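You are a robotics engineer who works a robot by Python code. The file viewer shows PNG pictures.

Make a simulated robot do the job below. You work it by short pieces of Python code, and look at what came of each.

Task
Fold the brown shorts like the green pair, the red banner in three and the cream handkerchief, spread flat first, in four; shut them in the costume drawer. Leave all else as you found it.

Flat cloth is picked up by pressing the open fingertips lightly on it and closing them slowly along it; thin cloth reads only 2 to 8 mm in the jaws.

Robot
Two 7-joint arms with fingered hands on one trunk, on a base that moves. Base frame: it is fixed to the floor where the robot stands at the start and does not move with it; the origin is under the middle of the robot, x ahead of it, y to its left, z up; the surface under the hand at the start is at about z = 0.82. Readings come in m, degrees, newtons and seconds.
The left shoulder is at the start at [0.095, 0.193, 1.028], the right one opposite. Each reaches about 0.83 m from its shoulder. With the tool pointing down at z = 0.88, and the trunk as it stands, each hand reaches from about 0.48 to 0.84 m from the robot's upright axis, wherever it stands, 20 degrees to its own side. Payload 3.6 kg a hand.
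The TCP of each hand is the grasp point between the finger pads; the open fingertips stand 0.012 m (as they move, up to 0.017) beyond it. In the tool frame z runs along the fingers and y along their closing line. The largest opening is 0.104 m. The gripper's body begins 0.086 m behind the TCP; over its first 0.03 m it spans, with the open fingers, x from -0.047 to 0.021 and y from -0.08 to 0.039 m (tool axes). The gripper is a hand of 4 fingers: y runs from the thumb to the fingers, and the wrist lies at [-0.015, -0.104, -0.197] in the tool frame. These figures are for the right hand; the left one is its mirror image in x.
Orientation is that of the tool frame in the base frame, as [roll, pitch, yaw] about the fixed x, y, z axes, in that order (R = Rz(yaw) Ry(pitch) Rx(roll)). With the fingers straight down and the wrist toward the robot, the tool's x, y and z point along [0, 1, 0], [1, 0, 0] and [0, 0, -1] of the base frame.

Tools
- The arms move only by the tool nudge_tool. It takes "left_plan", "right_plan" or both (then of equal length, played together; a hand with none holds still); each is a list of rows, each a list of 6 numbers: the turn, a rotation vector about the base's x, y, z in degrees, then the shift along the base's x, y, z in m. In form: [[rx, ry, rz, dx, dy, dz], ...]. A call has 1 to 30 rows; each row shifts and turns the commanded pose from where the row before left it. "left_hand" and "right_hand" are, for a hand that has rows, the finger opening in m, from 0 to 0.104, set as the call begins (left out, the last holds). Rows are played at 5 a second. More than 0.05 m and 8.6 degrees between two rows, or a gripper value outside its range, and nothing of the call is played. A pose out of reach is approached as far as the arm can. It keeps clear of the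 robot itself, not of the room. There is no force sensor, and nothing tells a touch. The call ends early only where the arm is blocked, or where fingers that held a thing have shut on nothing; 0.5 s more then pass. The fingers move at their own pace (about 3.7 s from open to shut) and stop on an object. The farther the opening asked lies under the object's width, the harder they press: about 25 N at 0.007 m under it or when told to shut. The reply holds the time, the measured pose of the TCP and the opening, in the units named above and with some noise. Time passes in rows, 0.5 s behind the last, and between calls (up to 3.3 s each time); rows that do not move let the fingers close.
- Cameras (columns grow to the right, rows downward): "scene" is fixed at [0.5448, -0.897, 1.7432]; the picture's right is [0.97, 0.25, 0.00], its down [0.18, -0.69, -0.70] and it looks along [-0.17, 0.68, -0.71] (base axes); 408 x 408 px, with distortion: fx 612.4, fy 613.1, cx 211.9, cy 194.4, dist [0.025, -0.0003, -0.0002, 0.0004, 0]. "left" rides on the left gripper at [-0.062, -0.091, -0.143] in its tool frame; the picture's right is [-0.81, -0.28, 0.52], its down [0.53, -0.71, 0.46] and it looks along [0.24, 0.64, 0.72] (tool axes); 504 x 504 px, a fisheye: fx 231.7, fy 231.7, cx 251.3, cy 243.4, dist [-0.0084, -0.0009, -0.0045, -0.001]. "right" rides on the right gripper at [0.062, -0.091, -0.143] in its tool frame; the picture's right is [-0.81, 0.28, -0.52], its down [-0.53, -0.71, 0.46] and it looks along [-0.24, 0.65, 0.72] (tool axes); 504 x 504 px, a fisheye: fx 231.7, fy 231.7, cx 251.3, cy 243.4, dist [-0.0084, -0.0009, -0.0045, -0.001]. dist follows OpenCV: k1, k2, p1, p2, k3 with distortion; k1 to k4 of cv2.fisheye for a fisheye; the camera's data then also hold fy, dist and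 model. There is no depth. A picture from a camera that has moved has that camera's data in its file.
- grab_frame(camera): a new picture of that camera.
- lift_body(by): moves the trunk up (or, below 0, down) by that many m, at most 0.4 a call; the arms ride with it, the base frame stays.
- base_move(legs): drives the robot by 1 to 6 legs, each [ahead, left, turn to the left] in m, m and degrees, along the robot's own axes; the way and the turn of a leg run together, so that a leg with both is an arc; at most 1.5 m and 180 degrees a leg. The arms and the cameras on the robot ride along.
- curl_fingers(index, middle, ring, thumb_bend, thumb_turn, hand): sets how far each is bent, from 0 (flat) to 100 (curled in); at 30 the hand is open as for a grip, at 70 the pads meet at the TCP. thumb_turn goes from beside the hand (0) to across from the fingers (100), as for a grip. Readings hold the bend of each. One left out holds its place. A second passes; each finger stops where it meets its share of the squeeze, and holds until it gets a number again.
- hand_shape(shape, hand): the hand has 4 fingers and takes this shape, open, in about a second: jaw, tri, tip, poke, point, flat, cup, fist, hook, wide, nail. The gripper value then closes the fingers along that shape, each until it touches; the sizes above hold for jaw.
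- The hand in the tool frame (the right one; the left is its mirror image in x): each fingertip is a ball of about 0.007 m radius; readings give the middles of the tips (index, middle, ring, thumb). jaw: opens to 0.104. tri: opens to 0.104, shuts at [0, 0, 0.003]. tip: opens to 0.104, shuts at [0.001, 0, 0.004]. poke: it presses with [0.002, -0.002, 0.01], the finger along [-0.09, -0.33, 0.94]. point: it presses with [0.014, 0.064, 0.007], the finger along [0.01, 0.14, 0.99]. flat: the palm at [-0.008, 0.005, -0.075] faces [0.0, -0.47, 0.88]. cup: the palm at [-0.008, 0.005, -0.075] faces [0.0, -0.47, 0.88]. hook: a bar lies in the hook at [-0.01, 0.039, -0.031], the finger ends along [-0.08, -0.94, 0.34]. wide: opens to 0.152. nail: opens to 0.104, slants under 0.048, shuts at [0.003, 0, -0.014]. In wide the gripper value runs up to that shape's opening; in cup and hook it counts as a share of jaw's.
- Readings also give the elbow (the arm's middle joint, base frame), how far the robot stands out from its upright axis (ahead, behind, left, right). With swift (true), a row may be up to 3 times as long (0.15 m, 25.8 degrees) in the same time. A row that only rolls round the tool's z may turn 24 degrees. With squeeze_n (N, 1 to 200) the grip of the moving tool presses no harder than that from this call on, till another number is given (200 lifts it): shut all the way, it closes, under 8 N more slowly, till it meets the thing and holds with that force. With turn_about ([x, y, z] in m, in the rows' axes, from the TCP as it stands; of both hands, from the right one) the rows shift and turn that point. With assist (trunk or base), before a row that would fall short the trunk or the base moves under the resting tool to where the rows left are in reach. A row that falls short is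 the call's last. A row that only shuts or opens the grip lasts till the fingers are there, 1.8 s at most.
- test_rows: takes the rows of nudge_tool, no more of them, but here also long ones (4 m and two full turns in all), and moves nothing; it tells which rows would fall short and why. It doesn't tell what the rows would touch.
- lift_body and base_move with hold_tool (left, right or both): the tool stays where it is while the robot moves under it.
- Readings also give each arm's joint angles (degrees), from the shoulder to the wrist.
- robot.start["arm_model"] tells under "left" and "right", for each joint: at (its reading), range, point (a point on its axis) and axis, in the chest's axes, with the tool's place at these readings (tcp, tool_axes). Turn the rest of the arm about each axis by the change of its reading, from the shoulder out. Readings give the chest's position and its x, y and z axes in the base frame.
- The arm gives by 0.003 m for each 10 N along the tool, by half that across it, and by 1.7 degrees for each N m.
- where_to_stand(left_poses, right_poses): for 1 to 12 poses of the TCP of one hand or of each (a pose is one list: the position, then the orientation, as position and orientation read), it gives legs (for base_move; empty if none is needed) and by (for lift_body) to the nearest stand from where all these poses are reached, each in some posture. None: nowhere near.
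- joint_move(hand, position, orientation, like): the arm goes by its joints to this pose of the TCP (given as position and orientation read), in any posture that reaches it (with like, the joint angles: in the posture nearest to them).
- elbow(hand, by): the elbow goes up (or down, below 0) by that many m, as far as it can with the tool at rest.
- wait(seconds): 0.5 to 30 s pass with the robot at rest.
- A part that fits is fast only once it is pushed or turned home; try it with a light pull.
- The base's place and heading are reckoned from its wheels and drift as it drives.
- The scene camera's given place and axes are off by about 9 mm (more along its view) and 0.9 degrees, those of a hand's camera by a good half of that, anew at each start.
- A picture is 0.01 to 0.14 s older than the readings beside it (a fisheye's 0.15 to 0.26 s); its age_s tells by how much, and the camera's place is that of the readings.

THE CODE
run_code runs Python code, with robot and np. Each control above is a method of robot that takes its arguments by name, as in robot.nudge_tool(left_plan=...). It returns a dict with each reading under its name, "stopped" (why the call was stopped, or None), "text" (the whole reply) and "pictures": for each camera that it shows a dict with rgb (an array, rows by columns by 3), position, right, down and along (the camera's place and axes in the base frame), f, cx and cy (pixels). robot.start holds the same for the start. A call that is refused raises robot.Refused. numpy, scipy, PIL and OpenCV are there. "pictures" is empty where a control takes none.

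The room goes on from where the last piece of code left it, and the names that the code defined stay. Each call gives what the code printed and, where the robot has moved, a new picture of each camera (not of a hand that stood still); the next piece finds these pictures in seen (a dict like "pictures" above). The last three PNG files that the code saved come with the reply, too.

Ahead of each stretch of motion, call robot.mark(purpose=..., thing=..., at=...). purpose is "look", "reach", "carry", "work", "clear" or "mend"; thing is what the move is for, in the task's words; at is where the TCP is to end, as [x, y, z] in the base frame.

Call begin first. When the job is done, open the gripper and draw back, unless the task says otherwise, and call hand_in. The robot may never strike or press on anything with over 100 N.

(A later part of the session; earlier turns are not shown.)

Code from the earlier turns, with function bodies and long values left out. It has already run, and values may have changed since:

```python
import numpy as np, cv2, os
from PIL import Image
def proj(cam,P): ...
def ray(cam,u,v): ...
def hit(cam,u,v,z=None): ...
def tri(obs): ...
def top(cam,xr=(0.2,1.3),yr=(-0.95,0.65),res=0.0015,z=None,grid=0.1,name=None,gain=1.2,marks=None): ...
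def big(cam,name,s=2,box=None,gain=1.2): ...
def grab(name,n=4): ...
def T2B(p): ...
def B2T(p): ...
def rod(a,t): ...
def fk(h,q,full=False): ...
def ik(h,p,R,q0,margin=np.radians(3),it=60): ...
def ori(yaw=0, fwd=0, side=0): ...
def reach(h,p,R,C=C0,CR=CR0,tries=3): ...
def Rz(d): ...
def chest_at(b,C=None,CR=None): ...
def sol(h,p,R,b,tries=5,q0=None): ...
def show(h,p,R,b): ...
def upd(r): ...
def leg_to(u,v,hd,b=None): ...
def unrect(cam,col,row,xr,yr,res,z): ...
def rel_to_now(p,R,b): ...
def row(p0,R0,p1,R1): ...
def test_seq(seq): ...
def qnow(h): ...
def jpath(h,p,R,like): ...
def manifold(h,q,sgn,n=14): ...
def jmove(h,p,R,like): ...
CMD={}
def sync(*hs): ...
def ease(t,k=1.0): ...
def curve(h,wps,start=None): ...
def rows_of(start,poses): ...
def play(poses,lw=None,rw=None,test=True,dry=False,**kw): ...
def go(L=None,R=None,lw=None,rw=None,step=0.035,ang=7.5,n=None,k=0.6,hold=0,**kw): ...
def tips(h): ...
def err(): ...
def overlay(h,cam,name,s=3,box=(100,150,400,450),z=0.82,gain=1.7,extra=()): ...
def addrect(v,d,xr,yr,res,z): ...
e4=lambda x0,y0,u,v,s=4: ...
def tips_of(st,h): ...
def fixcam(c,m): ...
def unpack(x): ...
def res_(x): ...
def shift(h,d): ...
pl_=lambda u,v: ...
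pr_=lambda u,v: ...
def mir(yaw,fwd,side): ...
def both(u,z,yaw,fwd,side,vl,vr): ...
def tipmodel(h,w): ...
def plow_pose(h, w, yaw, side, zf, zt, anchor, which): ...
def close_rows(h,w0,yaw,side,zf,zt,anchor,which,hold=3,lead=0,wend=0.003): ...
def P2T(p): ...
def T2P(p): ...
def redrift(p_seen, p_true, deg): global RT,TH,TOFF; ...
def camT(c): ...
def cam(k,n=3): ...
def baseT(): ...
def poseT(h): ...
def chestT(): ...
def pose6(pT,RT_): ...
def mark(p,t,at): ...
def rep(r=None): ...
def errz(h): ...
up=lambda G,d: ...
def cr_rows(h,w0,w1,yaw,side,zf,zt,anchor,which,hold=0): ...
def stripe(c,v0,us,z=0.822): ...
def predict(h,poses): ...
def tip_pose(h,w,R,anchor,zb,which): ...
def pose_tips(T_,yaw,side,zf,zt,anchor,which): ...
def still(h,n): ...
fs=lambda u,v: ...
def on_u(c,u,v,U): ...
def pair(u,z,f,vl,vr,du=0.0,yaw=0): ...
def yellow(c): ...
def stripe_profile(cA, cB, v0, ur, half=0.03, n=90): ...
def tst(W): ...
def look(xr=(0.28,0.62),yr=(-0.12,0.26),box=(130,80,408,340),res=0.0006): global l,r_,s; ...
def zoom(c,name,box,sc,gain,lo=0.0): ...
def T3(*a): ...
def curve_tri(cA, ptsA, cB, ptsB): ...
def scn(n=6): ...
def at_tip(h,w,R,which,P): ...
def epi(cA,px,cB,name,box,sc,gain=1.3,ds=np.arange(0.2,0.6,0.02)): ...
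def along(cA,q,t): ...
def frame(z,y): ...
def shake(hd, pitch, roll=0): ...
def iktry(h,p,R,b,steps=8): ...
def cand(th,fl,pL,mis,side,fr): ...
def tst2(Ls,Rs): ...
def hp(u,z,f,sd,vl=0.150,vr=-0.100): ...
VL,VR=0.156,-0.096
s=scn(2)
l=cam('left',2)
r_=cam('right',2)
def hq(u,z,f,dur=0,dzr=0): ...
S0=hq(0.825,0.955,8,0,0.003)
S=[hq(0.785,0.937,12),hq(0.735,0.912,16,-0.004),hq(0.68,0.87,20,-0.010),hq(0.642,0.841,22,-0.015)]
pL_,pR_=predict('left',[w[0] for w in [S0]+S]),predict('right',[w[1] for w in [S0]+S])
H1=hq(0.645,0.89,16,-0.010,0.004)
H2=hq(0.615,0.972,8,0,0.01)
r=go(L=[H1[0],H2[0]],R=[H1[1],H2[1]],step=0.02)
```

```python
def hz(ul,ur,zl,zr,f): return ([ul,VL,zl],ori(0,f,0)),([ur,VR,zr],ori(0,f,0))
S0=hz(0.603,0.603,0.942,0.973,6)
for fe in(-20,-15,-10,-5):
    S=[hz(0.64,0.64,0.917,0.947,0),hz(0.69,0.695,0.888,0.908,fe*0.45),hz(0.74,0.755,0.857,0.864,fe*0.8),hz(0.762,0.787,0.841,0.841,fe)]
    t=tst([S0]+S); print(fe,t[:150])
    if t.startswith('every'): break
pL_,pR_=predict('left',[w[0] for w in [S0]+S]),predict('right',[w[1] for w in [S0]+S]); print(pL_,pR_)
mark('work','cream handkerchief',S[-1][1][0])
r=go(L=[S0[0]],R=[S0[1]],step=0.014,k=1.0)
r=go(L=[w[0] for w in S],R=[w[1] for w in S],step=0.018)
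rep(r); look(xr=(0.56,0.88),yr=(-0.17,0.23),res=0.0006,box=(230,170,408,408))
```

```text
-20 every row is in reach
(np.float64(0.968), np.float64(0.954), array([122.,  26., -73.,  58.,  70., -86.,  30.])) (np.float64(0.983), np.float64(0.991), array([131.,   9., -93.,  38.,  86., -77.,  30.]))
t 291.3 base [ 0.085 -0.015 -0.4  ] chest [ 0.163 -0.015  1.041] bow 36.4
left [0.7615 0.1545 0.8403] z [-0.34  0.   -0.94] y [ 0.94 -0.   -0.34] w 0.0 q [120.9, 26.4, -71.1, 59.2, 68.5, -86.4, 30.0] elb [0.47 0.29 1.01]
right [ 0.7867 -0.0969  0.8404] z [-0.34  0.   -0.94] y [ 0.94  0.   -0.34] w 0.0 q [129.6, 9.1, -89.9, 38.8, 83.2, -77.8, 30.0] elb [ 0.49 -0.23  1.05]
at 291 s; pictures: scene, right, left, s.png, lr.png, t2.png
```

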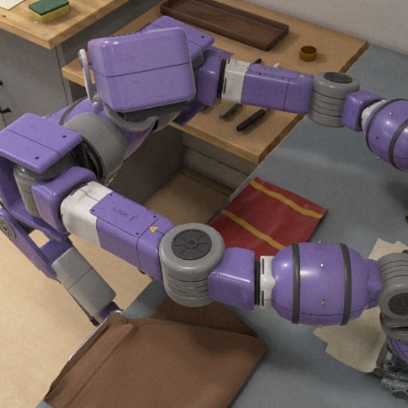

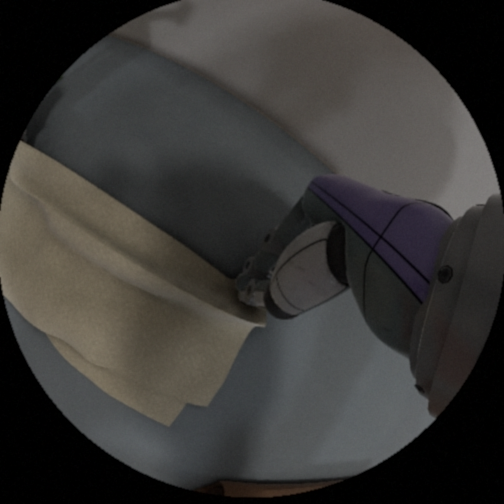

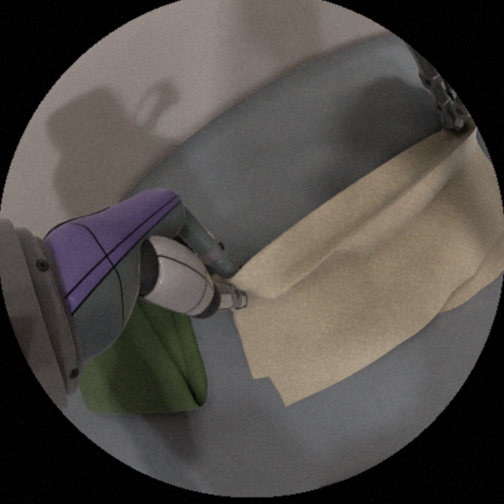

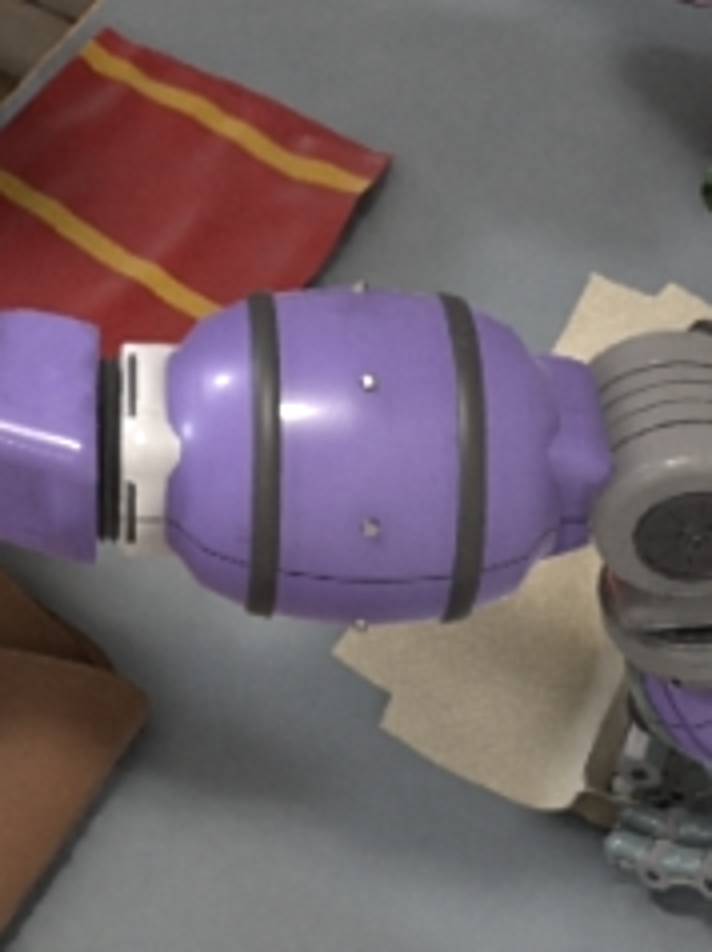

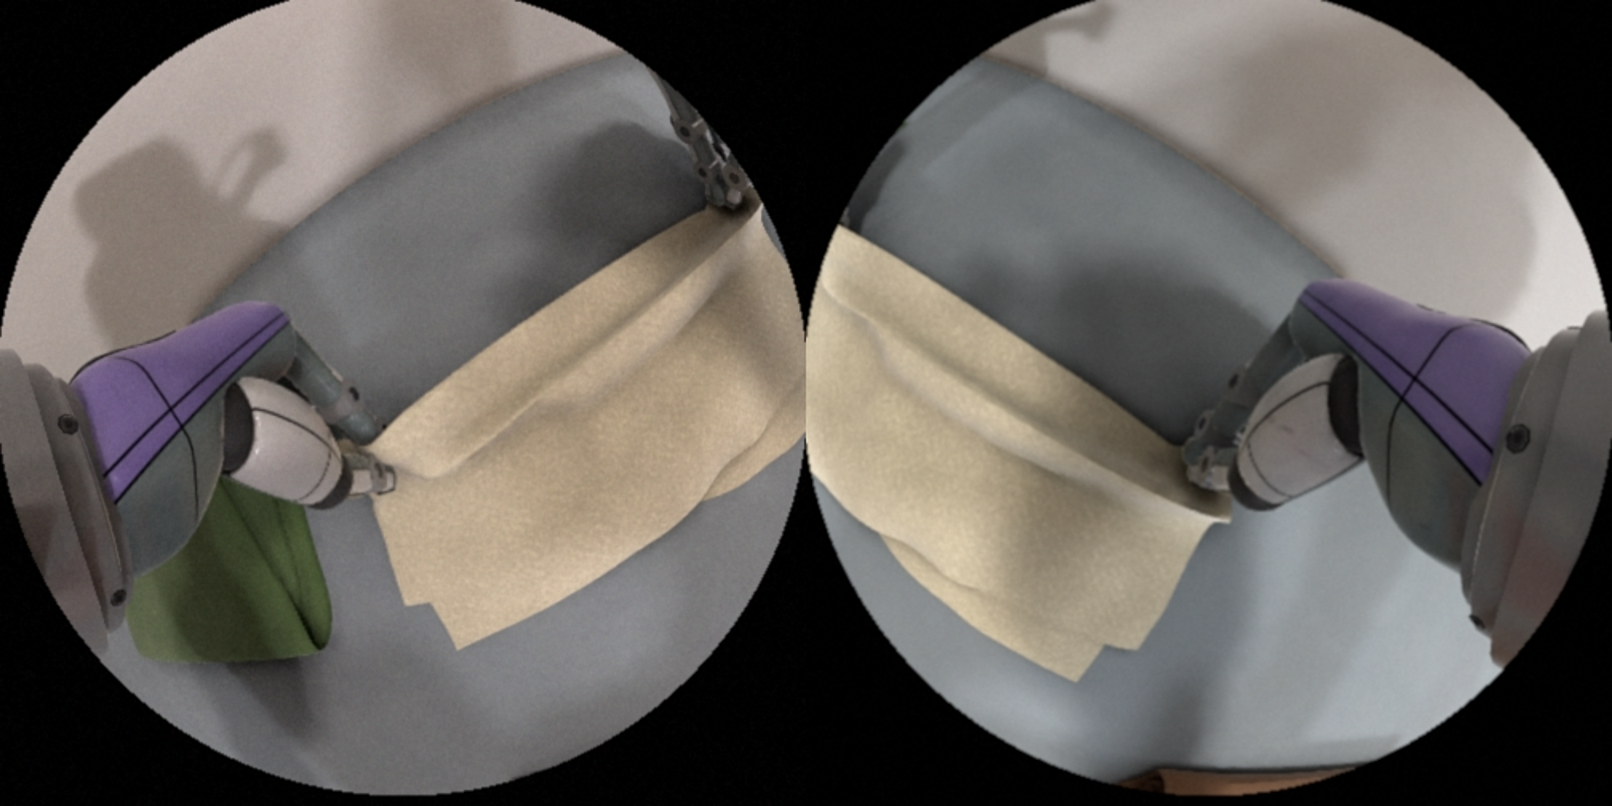

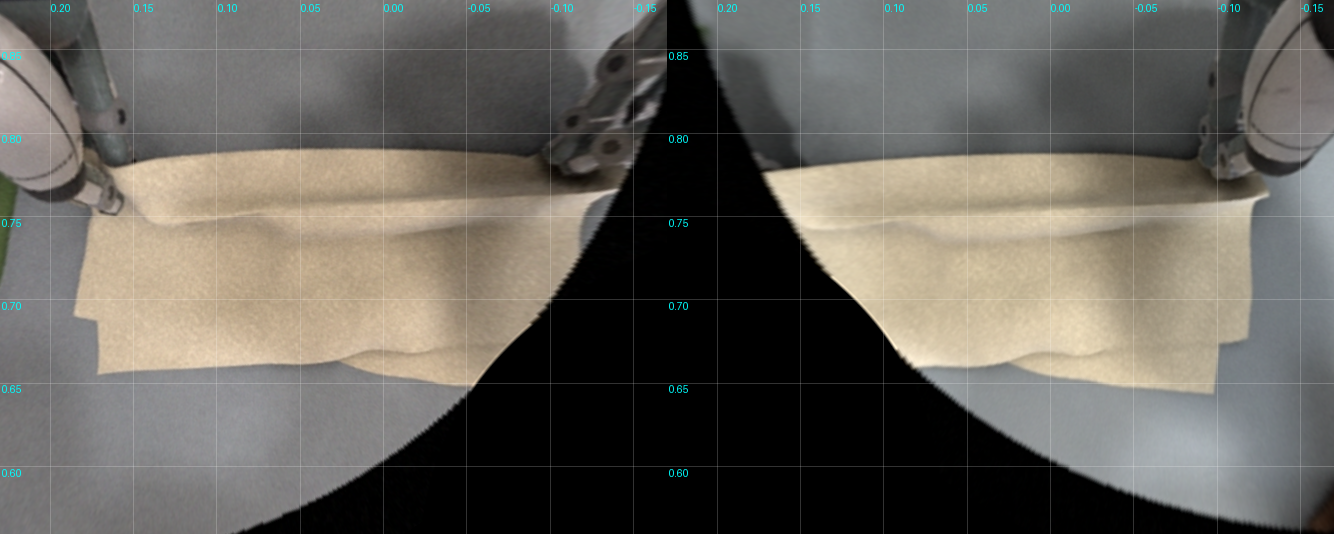

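```python
a=hz(0.787,0.80,0.841,0.842,-10); b=hz(0.812,0.815,0.841,0.845,0); c=hz(0.805,0.805,0.885,0.885,2)
d=(([0.70,0.165,0.90],ori(15,2,0)),([0.70,-0.10,0.90],ori(-15,2,0)))
print(tst([a,b,c,d]))
mark('clear','cream handkerchief',d[1][0])
r=go(L=[a[0],b[0]],R=[a[1],b[1]],lw=0.04,rw=0.04,n=8,k=0.3)
if r is not None:
    r=go(L=[c[0],d[0]],R=[c[1],d[1]],step=0.025)
    rep(r); look(xr=(0.58,0.88),yr=(-0.17,0.23),res=0.0005,box=(230,170,408,408))
```

```text
every row is in reach
t 296.1 base [ 0.085 -0.015 -0.4  ] chest [ 0.164 -0.015  1.039] bow 36.5
left [0.6994 0.1638 0.8995] z [ 0.03  0.01 -1.  ] y [0.97 0.26 0.03] w 0.0397 q [121.3, 44.2, -71.0, 104.5, 52.7, -93.0, 68.4] elb [0.42 0.37 1.01]
right [ 0.7002 -0.1009  0.8998] z [ 0.04 -0.01 -1.  ] y [ 0.96 -0.26  0.04] w 0.0405 q [141.7, 30.5, -97.9, 99.6, 63.9, -83.8, 85.9] elb [ 0.45 -0.34  1.1 ]
at 296 s; pictures: scene, right, left, s.png, lr.png, t2.png
```

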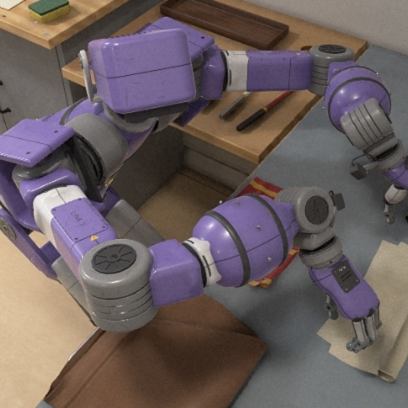

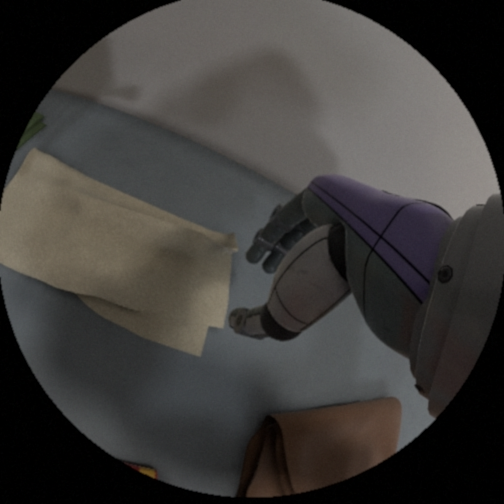

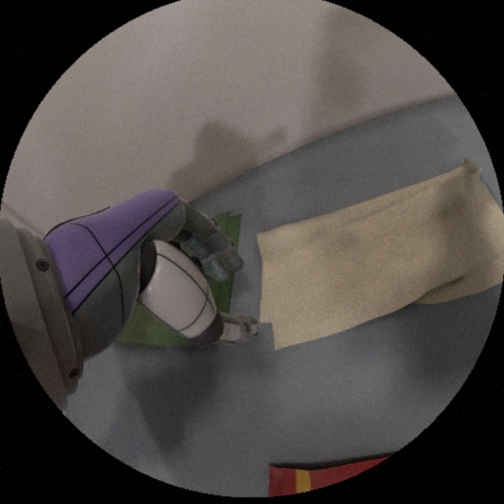

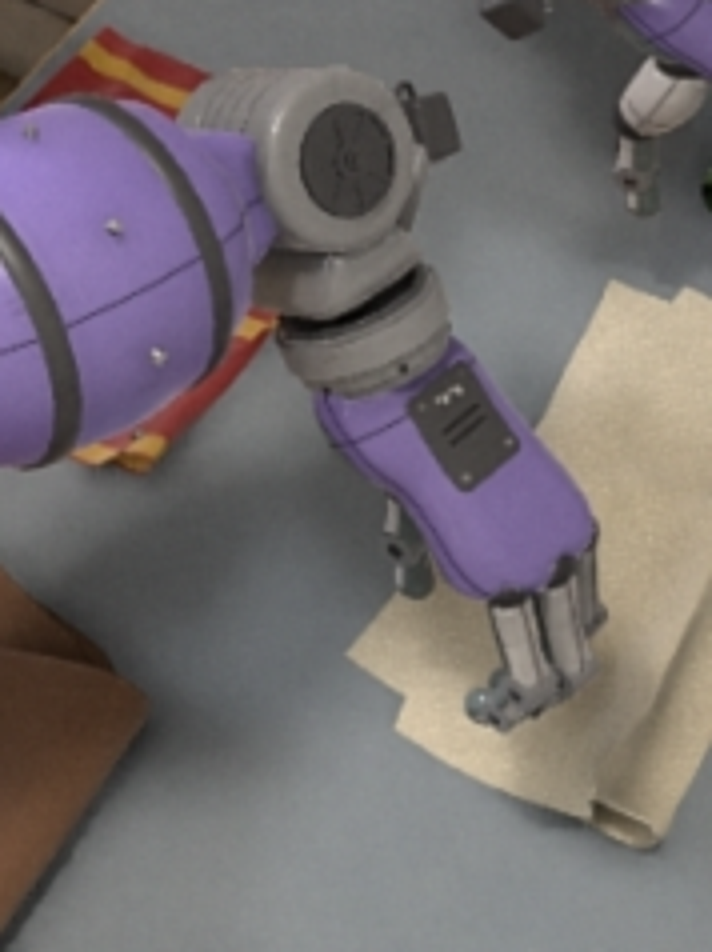

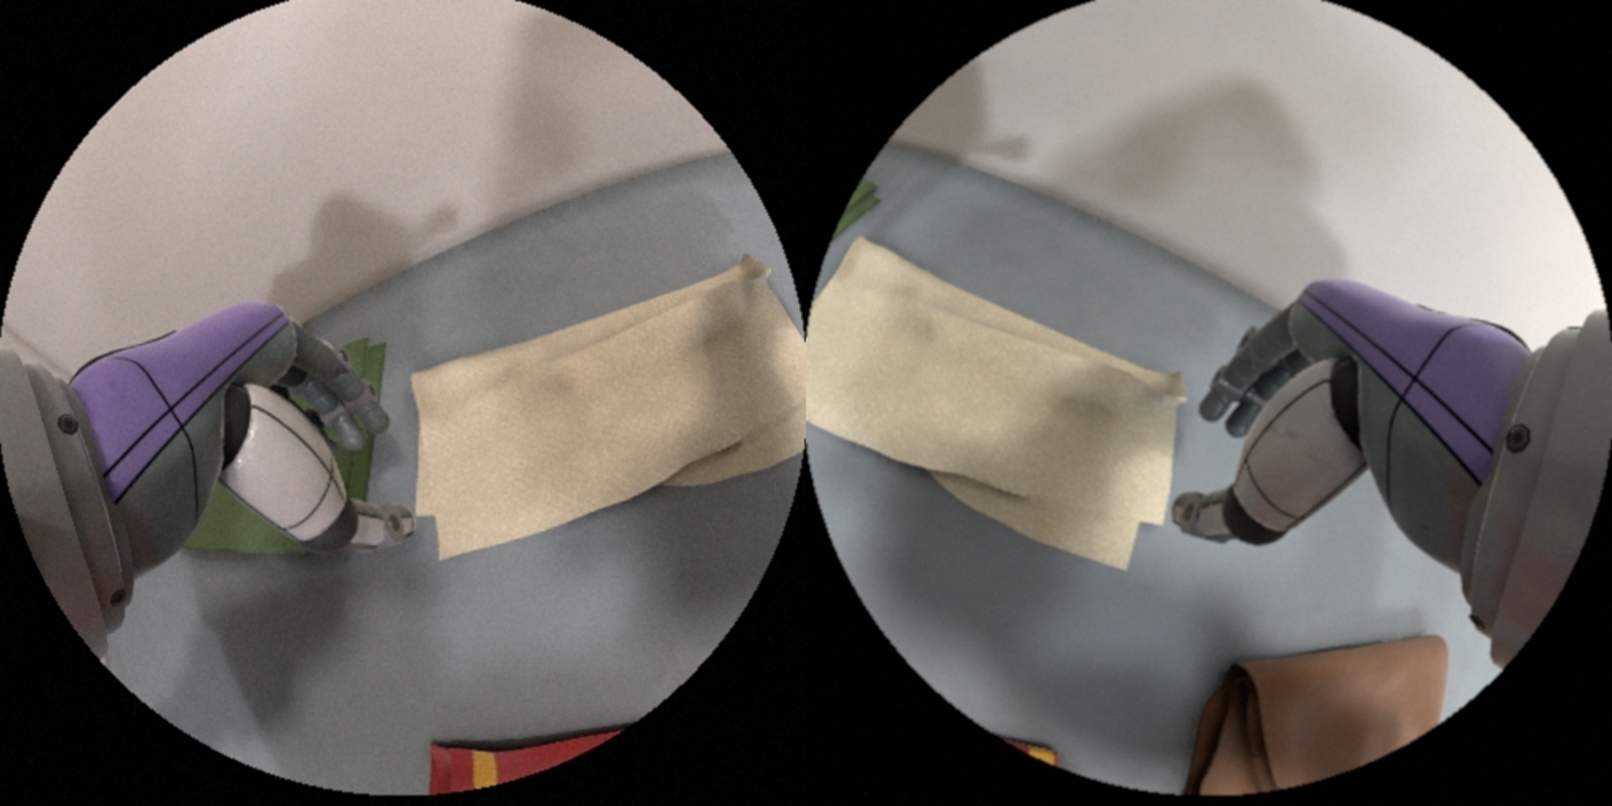

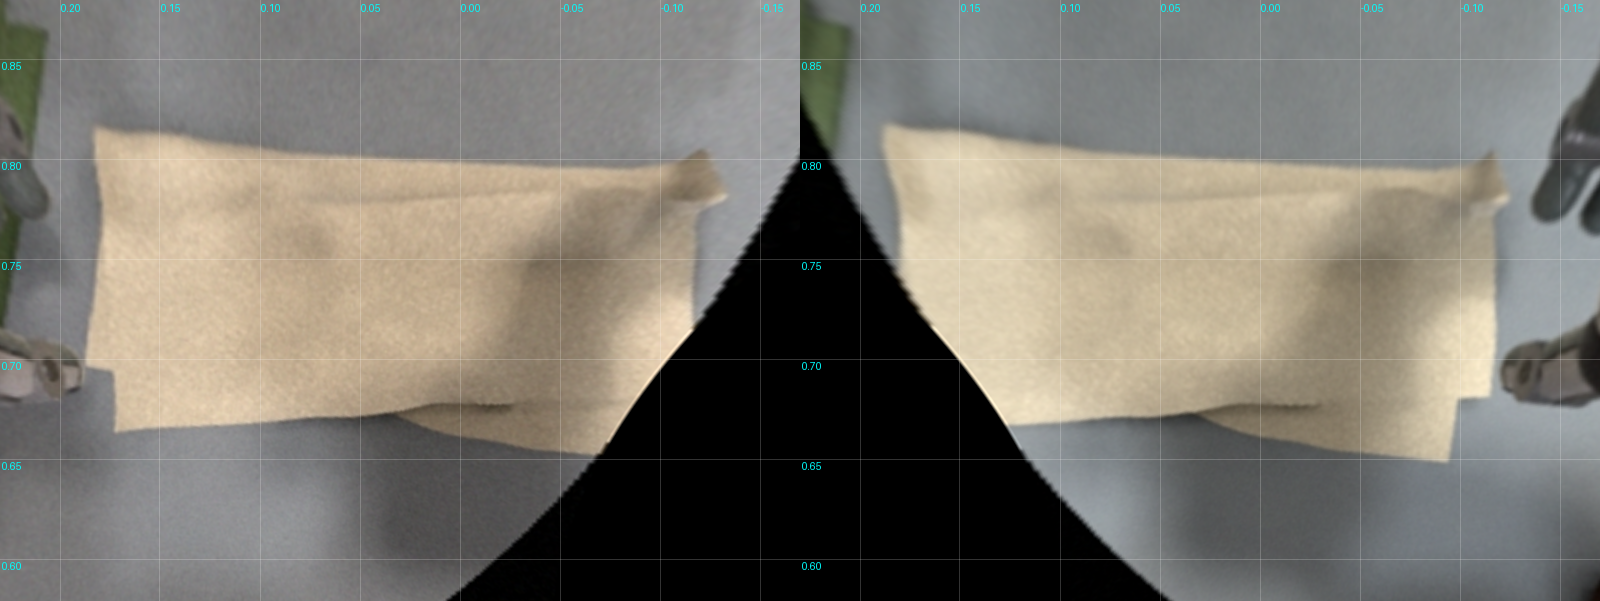

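```python
def two_pt(h,T,I,side,zf=0.8208,zt=0.8208):
    T=np.array(T);I=np.array(I); d=np.linalg.norm(I-T); w=np.sqrt(d*d-0.006**2)-0.0155
    yaw=np.degrees(np.arctan2(*(I-T)[::-1]))+(1 if h=='left' else -1)*np.degrees(np.arcsin(0.006/d))
    p,R,f=plow_pose(h,w,yaw,side,zf,zt,T,3); return (p,R),w,yaw,f
GL,wl,yl,f1=two_pt('left',(0.6695,0.165),(0.718,0.181),4); GR,wr,yr,f2=two_pt('right',(0.6545,-0.089),(0.715,-0.112),-4)
print(GL[0],wl,yl,f1,GR[0],wr,yr,f2,predict('left',[GL]),predict('right',[GR]))
mark('mend','cream handkerchief',GR[0])
r=go(L=[up(GL,0.025),up(GL,0.005)],R=[up(GR,0.025),up(GR,0.005)],lw=round(wl,4),rw=round(wr,4),step=0.018)
rep(r); print(np.round(tips('left'),4),np.round(tips('right'),4))
l=cam('left',5); r_=cam('right',5)
overlay('left',l,'a.png',s=6,z=0.822,box=(190,230,340,390),gain=1.5); overlay('right',r_,'b.png',s=6,z=0.822,box=(160,220,310,380),gain=2.0)
```

```text
[0.69268817 0.1755841  0.8316846 ] 0.03521735403192874 25.004449782691168 2.0 [ 0.68366488 -0.10307613  0.83164171] 0.048945713589035544 -26.134062724480984 1.5 (np.float64(0.936), np.float64(0.929), array([116.,  42., -77., 105.,  45., -97.,  80.])) (np.float64(0.97), np.float64(1.012), array([ 137.,   26., -103.,   99.,   60.,  -90.,  100.]))
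t 297.6 base [ 0.085 -0.015 -0.4  ] chest [ 0.164 -0.015  1.04 ] bow 36.5
left [0.6924 0.1748 0.8361] z [ 0.    0.08 -1.  ] y [0.91 0.42 0.04] w 0.0355 q [116.7, 42.3, -76.8, 104.7, 45.0, -97.0, 79.4] elb [0.43 0.37 0.99]
right [ 0.6832 -0.1038  0.8363] z [-0.01 -0.07 -1.  ] y [ 0.9  -0.44  0.02] w 0.0475 q [137.3, 25.7, -103.1, 99.4, 61.1, -90.2, 99.7] elb [ 0.47 -0.32  1.08]
[[0.718  0.1801 0.8327]
 [0.7098 0.1961 0.8339]
 [0.7032 0.2103 0.8388]
 [0.6699 0.164  0.832 ]] [[ 0.7129 -0.1126  0.8329]
 [ 0.7063 -0.1272  0.8338]
 [ 0.6998 -0.1429  0.8388]
 [ 0.6545 -0.0899  0.8333]]
at 298 s; pictures: scene, right, left, a.png, b.png
```

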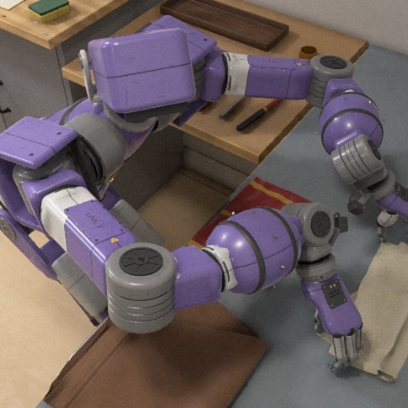

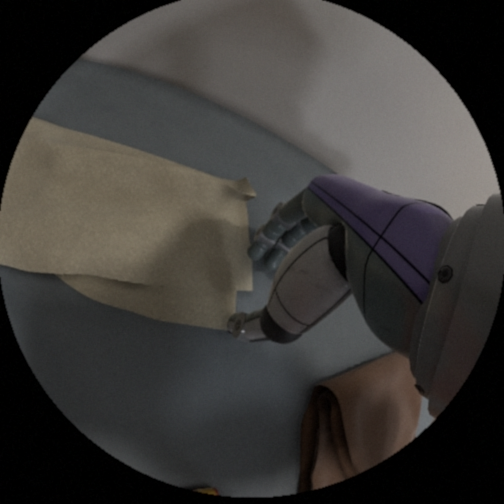

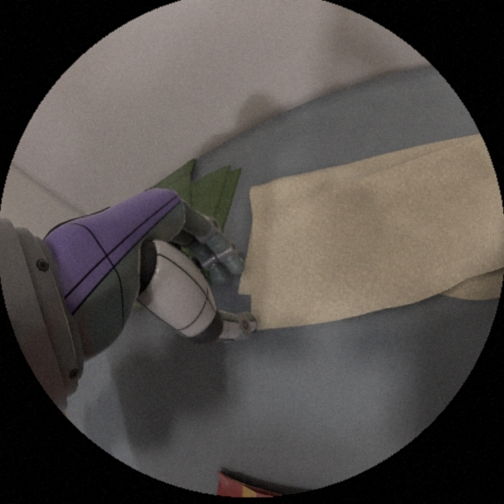

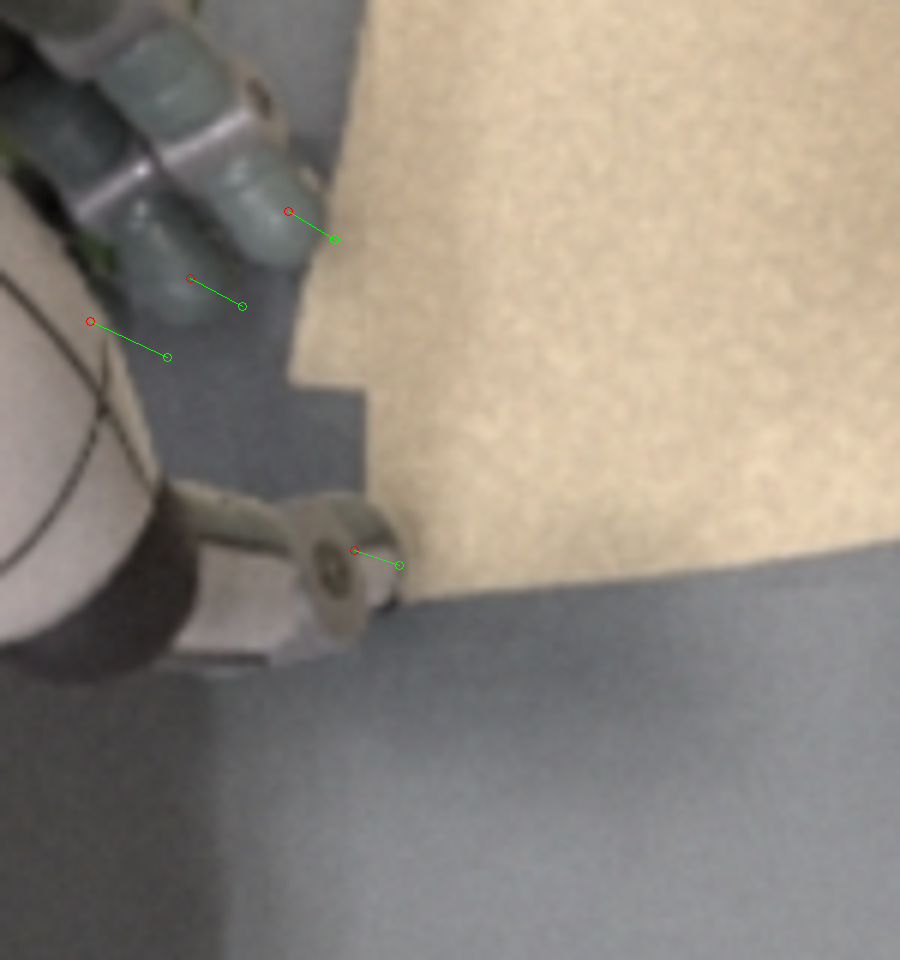

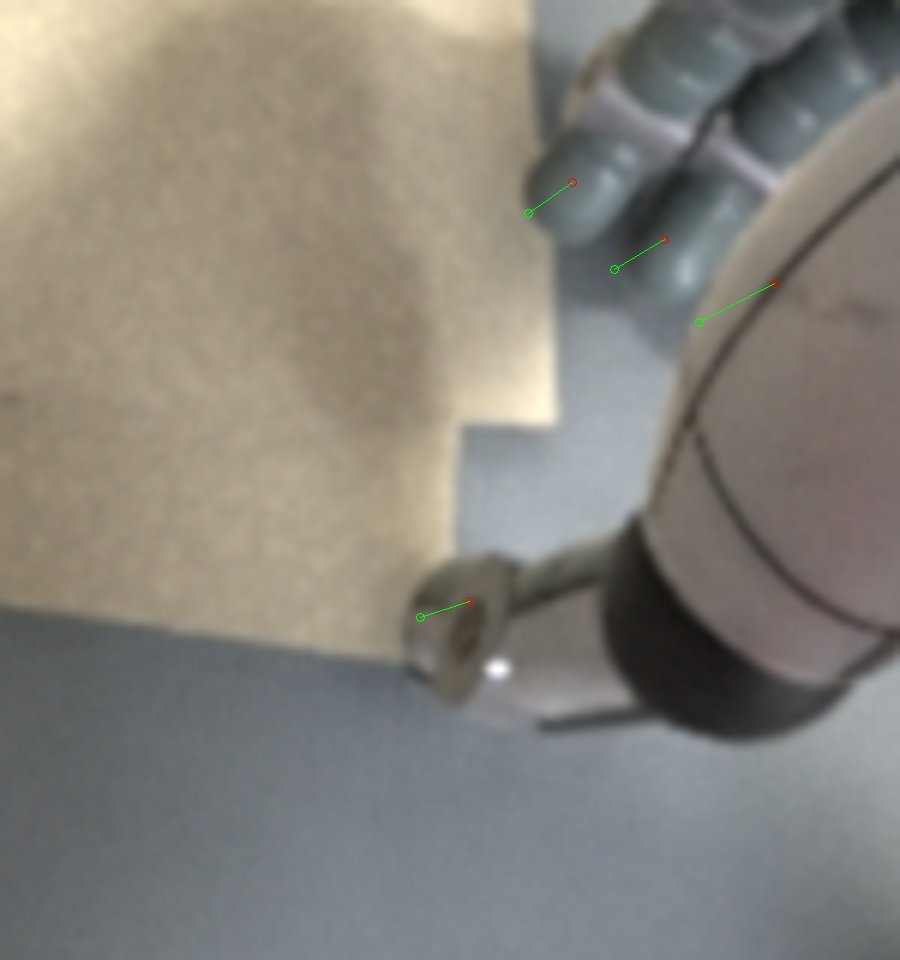

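```python
GL=(GL[0]+[0,-0.0018,0],GL[1]); GR=(GR[0]+[0,0.0012,0],GR[1])
r=play({'left':[up(GL,0.003),up(GL,0.001),GL],'right':[up(GR,0.003),up(GR,0.001),GR]}); print(errz('left'),errz('right')); print(np.round(tips('left')[:,2],4),np.round(tips('right')[:,2],4))
r=play({'left':still('left',5),'right':still('right',5)},lw=0.0125,rw=0.022); print(errz('left'),errz('right')); rep(r)
l=cam('left',5); r_=cam('right',5)
a=top(l,(0.6,0.86),(-0.17,0.23),0.0005,gain=1.5,grid=0.05); b_=top(r_,(0.6,0.86),(-0.17,0.23),0.0005,gain=1.9,grid=0.05)
I=Image.new('RGB',(a.width*2,a.height)); I.paste(a,(0,0)); I.paste(b_,(a.width,0)); I.save('t2.png')
overlay('left',l,'a.png',s=6,z=None,box=(190,230,340,390),gain=1.5); overlay('right',r_,'b.png',s=6,z=None,box=(160,220,310,380),gain=2.0)
```

```text
0.0014154009773448273 0.0011582930763573973
[0.8297 0.8309 0.8358 0.8297] [0.8294 0.8303 0.8353 0.8298]
STOPPED stopped in row 3 (left hand): the held thing left the tool; the commanded pose is now the measured one
time_s: 299.7
left_position: [0.7092, -0.0922, 0.8321]
left_orientation: [177.8, -3.9, 93.6]
left_width: 0.0115
left_shape: jaw
left_bend: [68.0, 67.0, 66.0, 66.0, 100.0]
left_fingertips: [[-0.0058, 0.0108, 0.0032], [0.0117, 0.0117, 0.0032], [0.0284, 0.0126, 0.0015], [-0.0004, -0.0108, 0.0017]]
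left_joint angles: [116.2, 42.1, -77.0, 104.7, 44.5, -96.8, 79.8]
left_elbow: [0.534, 0.1829, 0.99]
right_position: [0.6004, -0.345, 0.832]
right_orientation: [178.8, 3.9, 42.5]
right_width: 0.015
right_shape: jaw
right_bend: [68.0, 69.0, 66.0, 66.0, 100.0]
right_fingertips: [[0.0056, 0.0116, 0.0025], [
0.0004154009773448264 0.0003582930763573744
STOPPED stopped in row 3 (left hand): the held thing left the tool; the commanded pose is now the measured one
t 299.7 base [ 0.085 -0.015 -0.4  ] chest [ 0.163 -0.015  1.04 ] bow 36.5
left [0.6922 0.1725 0.8321] z [ 0.01  0.08 -1.  ] y [0.91 0.42 0.04] w 0.0115 q [116.2, 42.1, -77.0, 104.7, 44.5, -96.8, 79.8] elb [0.43 0.36 0.99]
right [ 0.6831 -0.1025  0.832 ] z [-0.01 -0.07 -1.  ] y [ 0.9  -0.44  0.02] w 0.015 q [136.7, 25.5, -103.3, 99.3, 60.6, -90.0, 100.0] elb [ 0.47 -0.32  1.07]
at 301 s; pictures: scene, right, left, t2.png, a.png, b.png
```

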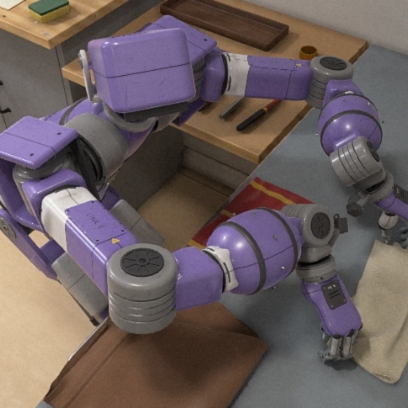

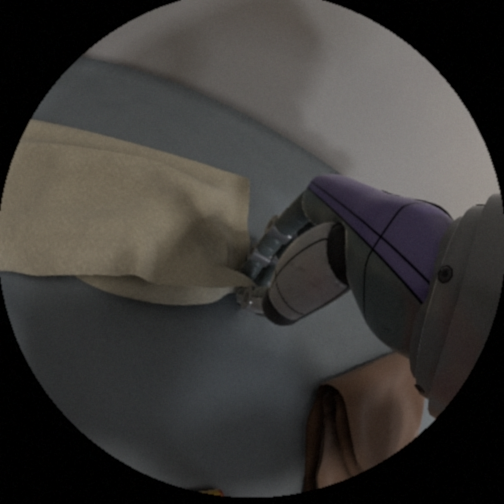

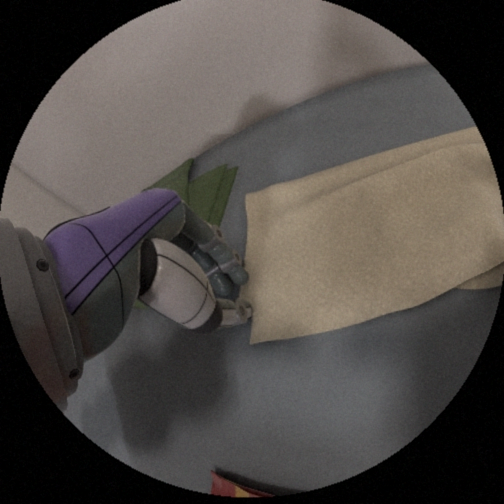

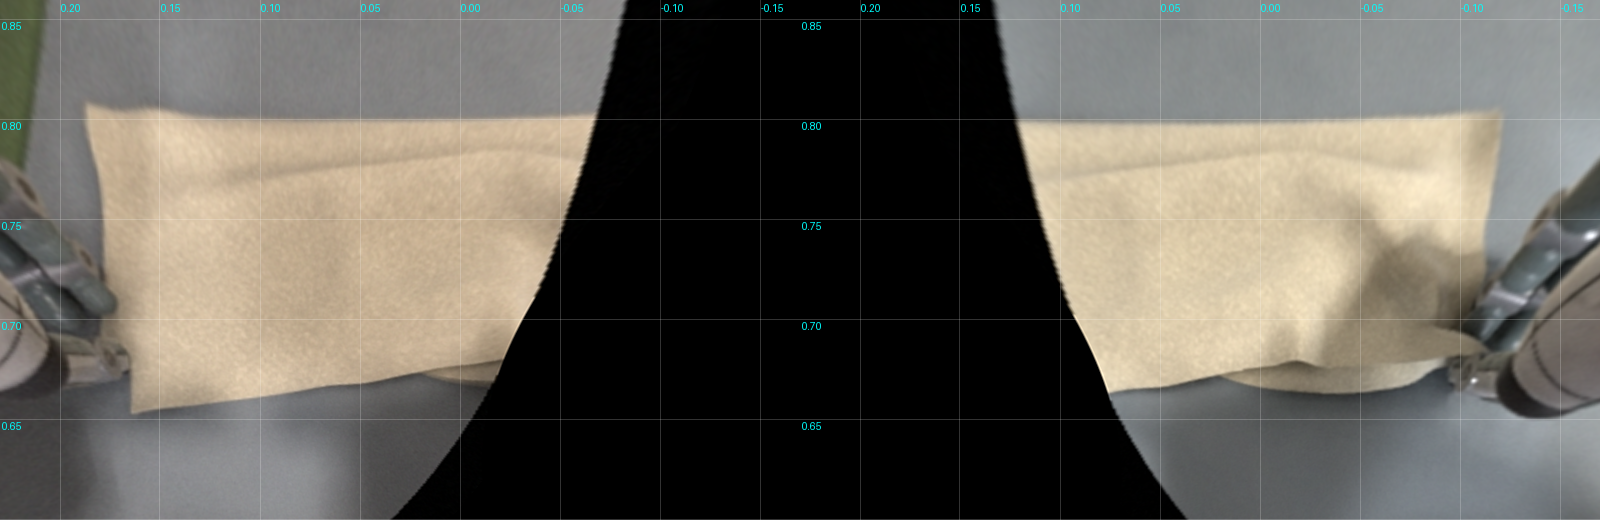

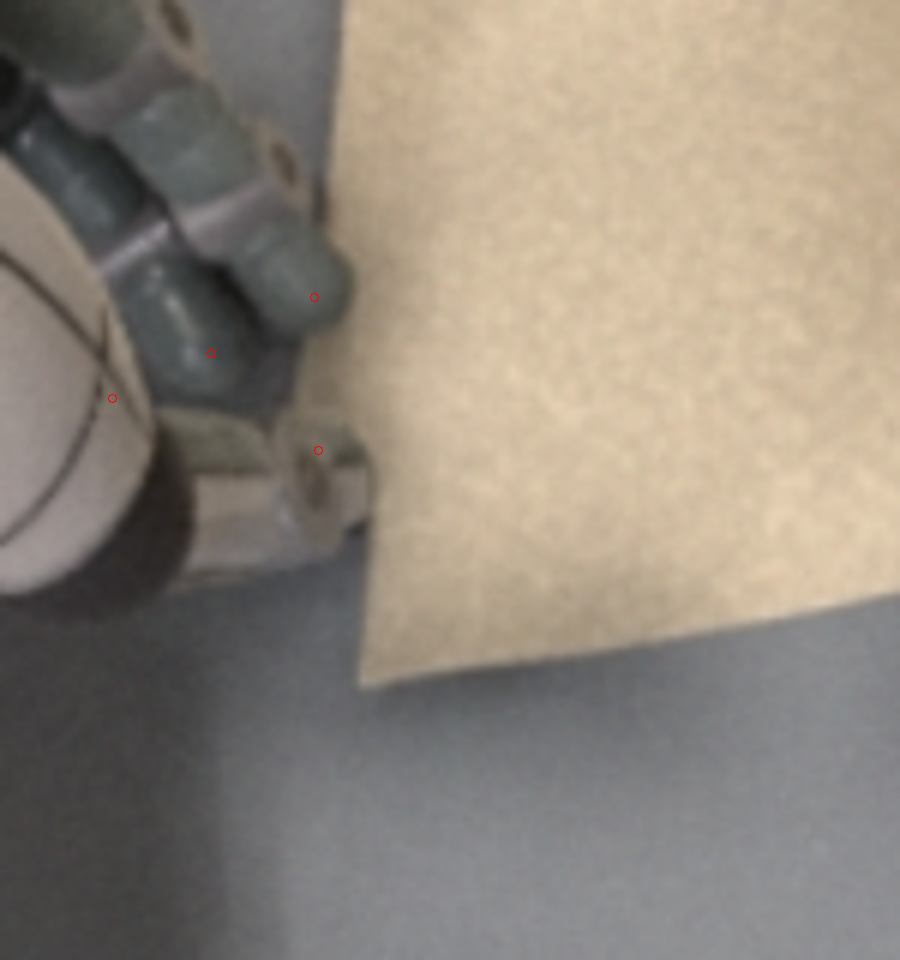

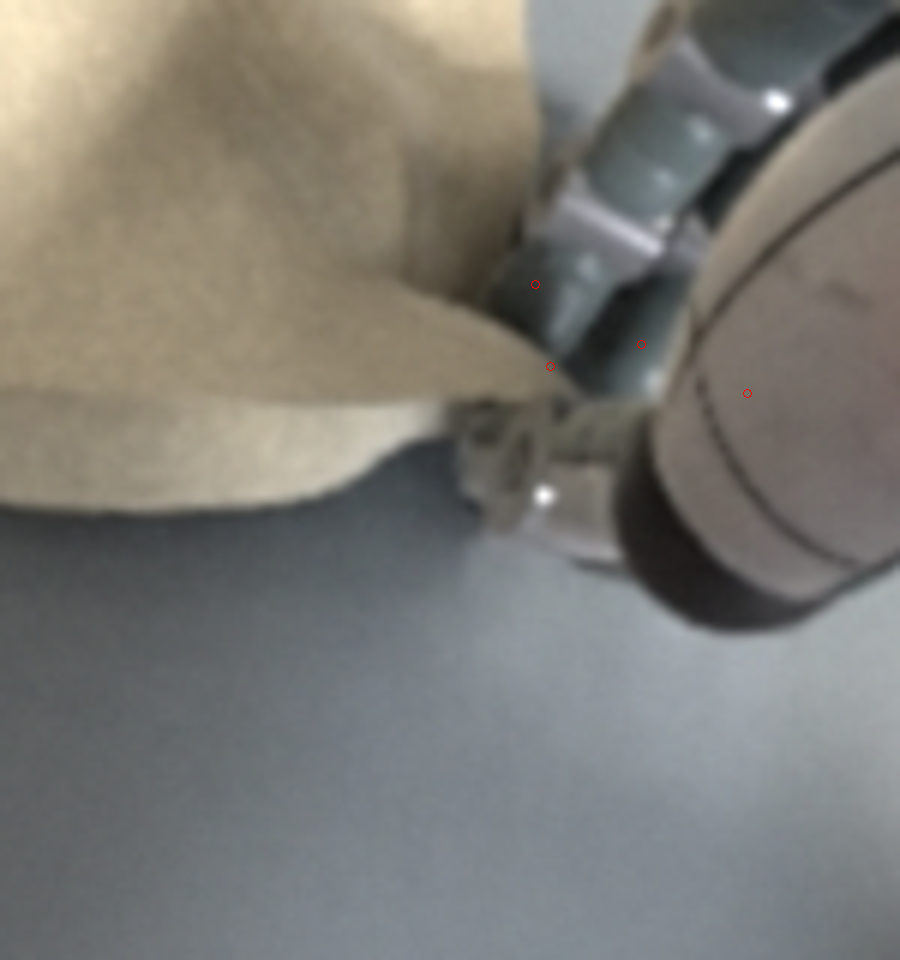

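```python
sync()
L1=(CMD['left'][0]+[0,0.004,0.02],CMD['left'][1]); L2=(np.array([0.68,0.17,0.875]),ori(15,2,4))
R1=(CMD['right'][0]+[0,-0.003,0.02],CMD['right'][1]); R2=(np.array([0.68,-0.12,0.885]),ori(-20,2,-2))
r=go(L=[L1,L2],R=[R1,R2],step=0.014,lw=0.036,rw=0.03)
rep(r)
l=cam('left',5); r_=cam('right',5)
a=top(l,(0.6,0.86),(-0.17,0.23),0.0005,gain=1.5,grid=0.05); b_=top(r_,(0.6,0.86),(-0.17,0.23),0.0005,gain=1.9,grid=0.05)
I=Image.new('RGB',(a.width*2,a.height)); I.paste(a,(0,0)); I.paste(b_,(a.width,0)); I.save('t2.png')
zoom(l,'a.png',(210,190,380,380),5,1.5,10); zoom(r_,'b.png',(100,190,290,380),5,2.0,10)
```

```text
t 302.2 base [ 0.085 -0.015 -0.4  ] chest [ 0.164 -0.015  1.04 ] bow 36.5
left [0.6806 0.1698 0.8752] z [ 0.01  0.07 -1.  ] y [0.97 0.26 0.03] w 0.0371 q [119.2, 45.4, -73.0, 109.0, 50.1, -95.4, 70.1] elb [0.42 0.38 1.01]
right [ 0.6803 -0.1196  0.8849] z [ 0.02 -0.05 -1.  ] y [ 0.94 -0.34  0.03] w 0.0307 q [141.0, 32.2, -99.1, 104.3, 62.7, -88.8, 91.7] elb [ 0.45 -0.35  1.09]
at 302 s; pictures: scene, right, left, t2.png, a.png, b.png
```

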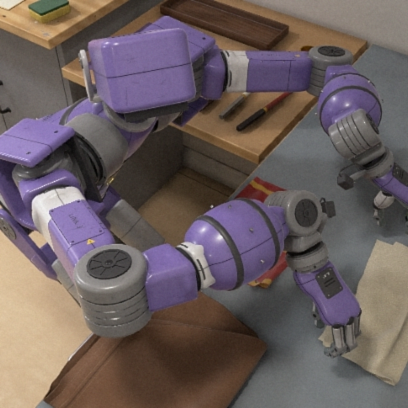

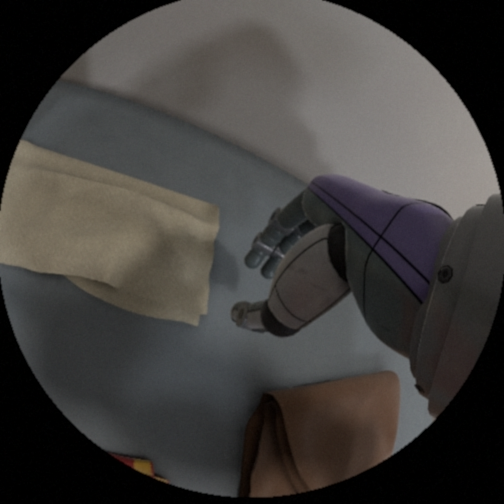

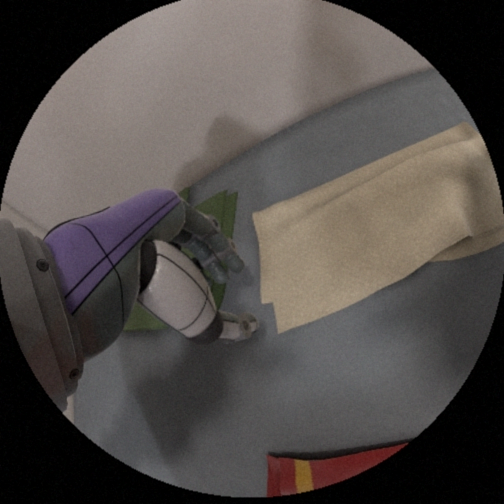

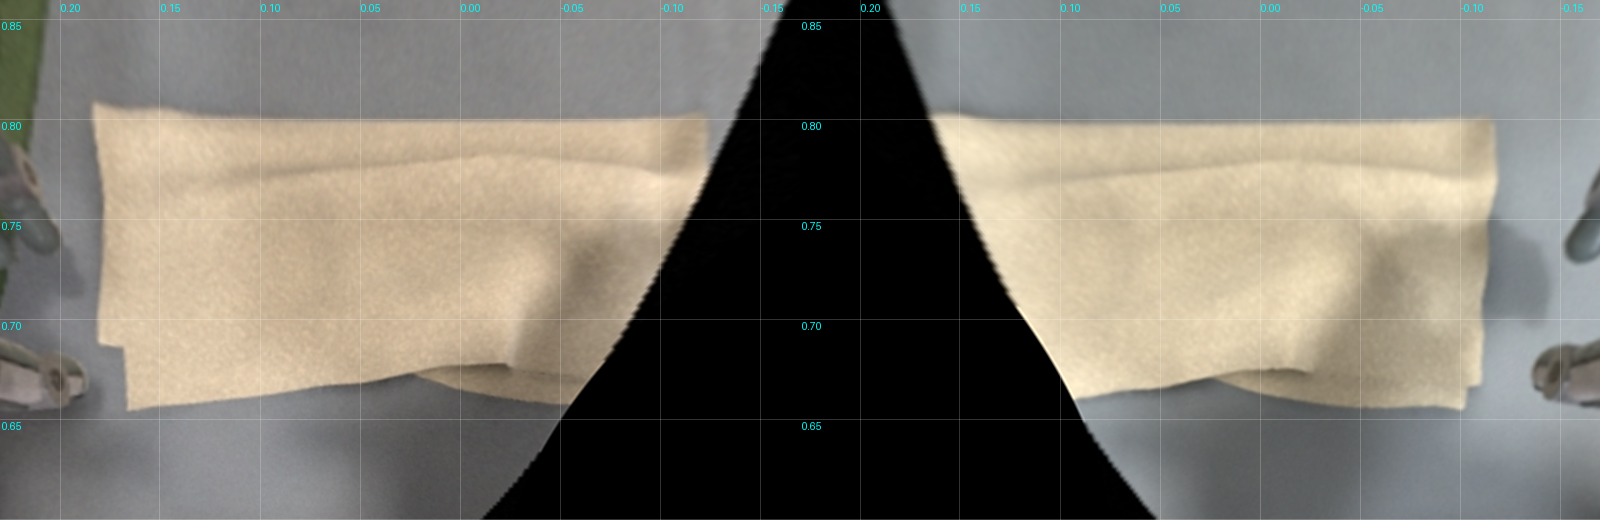

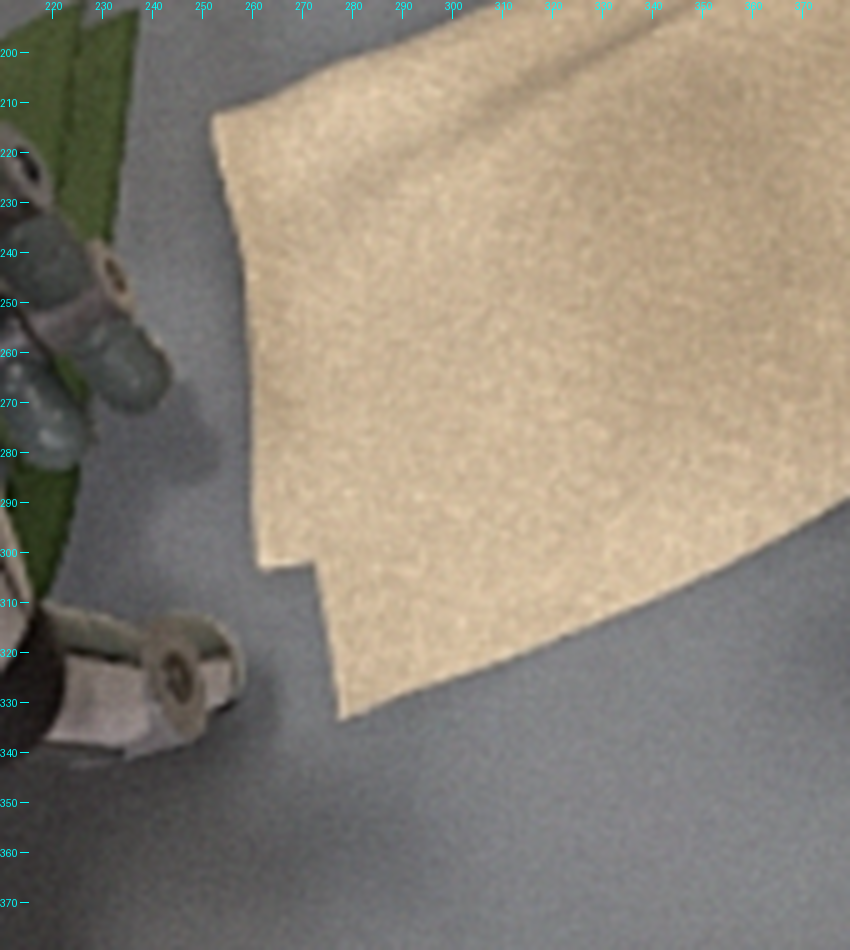

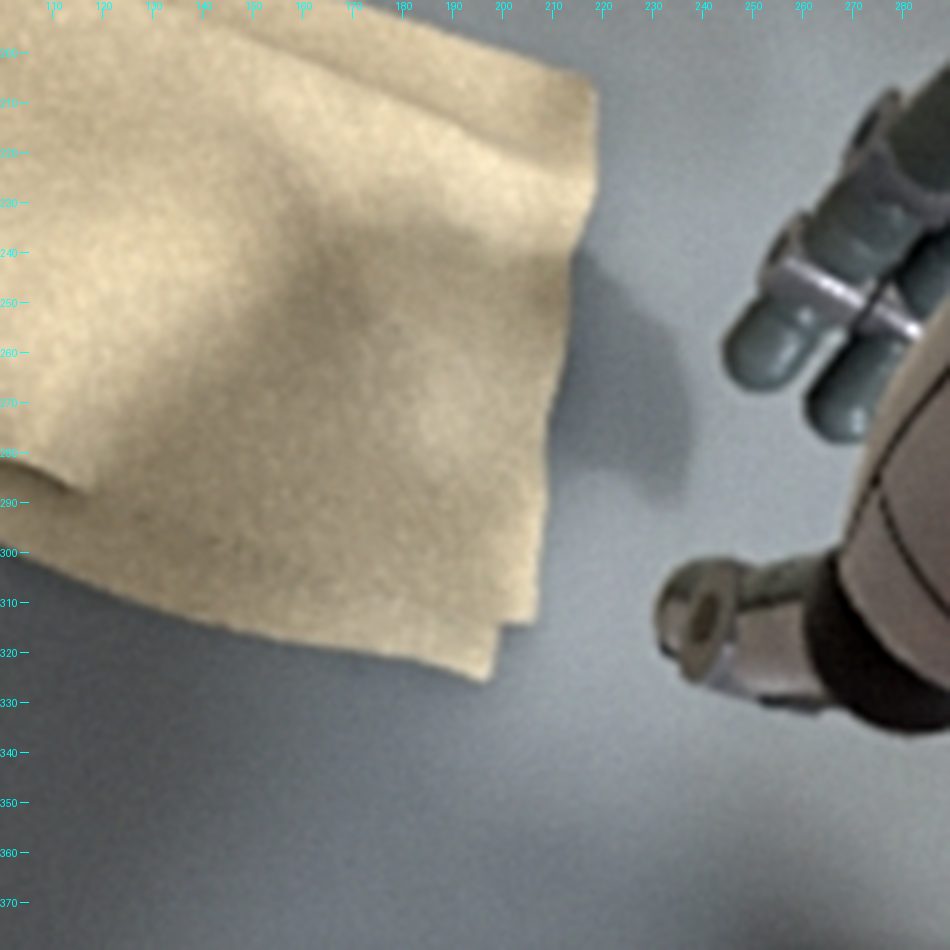

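```python
GL,wl,yl,f1=two_pt('left',(0.6635,0.154),(0.712,0.1745),4,zf=0.8212,zt=0.8204); print(GL[0],wl,yl,f1)
mark('mend','cream handkerchief',GL[0])
r=go(L=[up(GL,0.02),up(GL,0.004)],lw=round(wl,4),step=0.014)
l=cam('left',4); overlay('left',l,'a.png',s=6,z=0.822,box=(190,230,340,390),gain=1.5)
print(np.round(tips('left'),4))
```

```text
[0.68644383 0.16671736 0.83165615] 0.03681156659860225 29.455912071781274 2.75
[[0.7125 0.1739 0.833 ]
 [0.7036 0.1895 0.8322]
 [0.6961 0.2042 0.8365]
 [0.665  0.154  0.8298]]
at 304 s; pictures: scene, left, a.png
```

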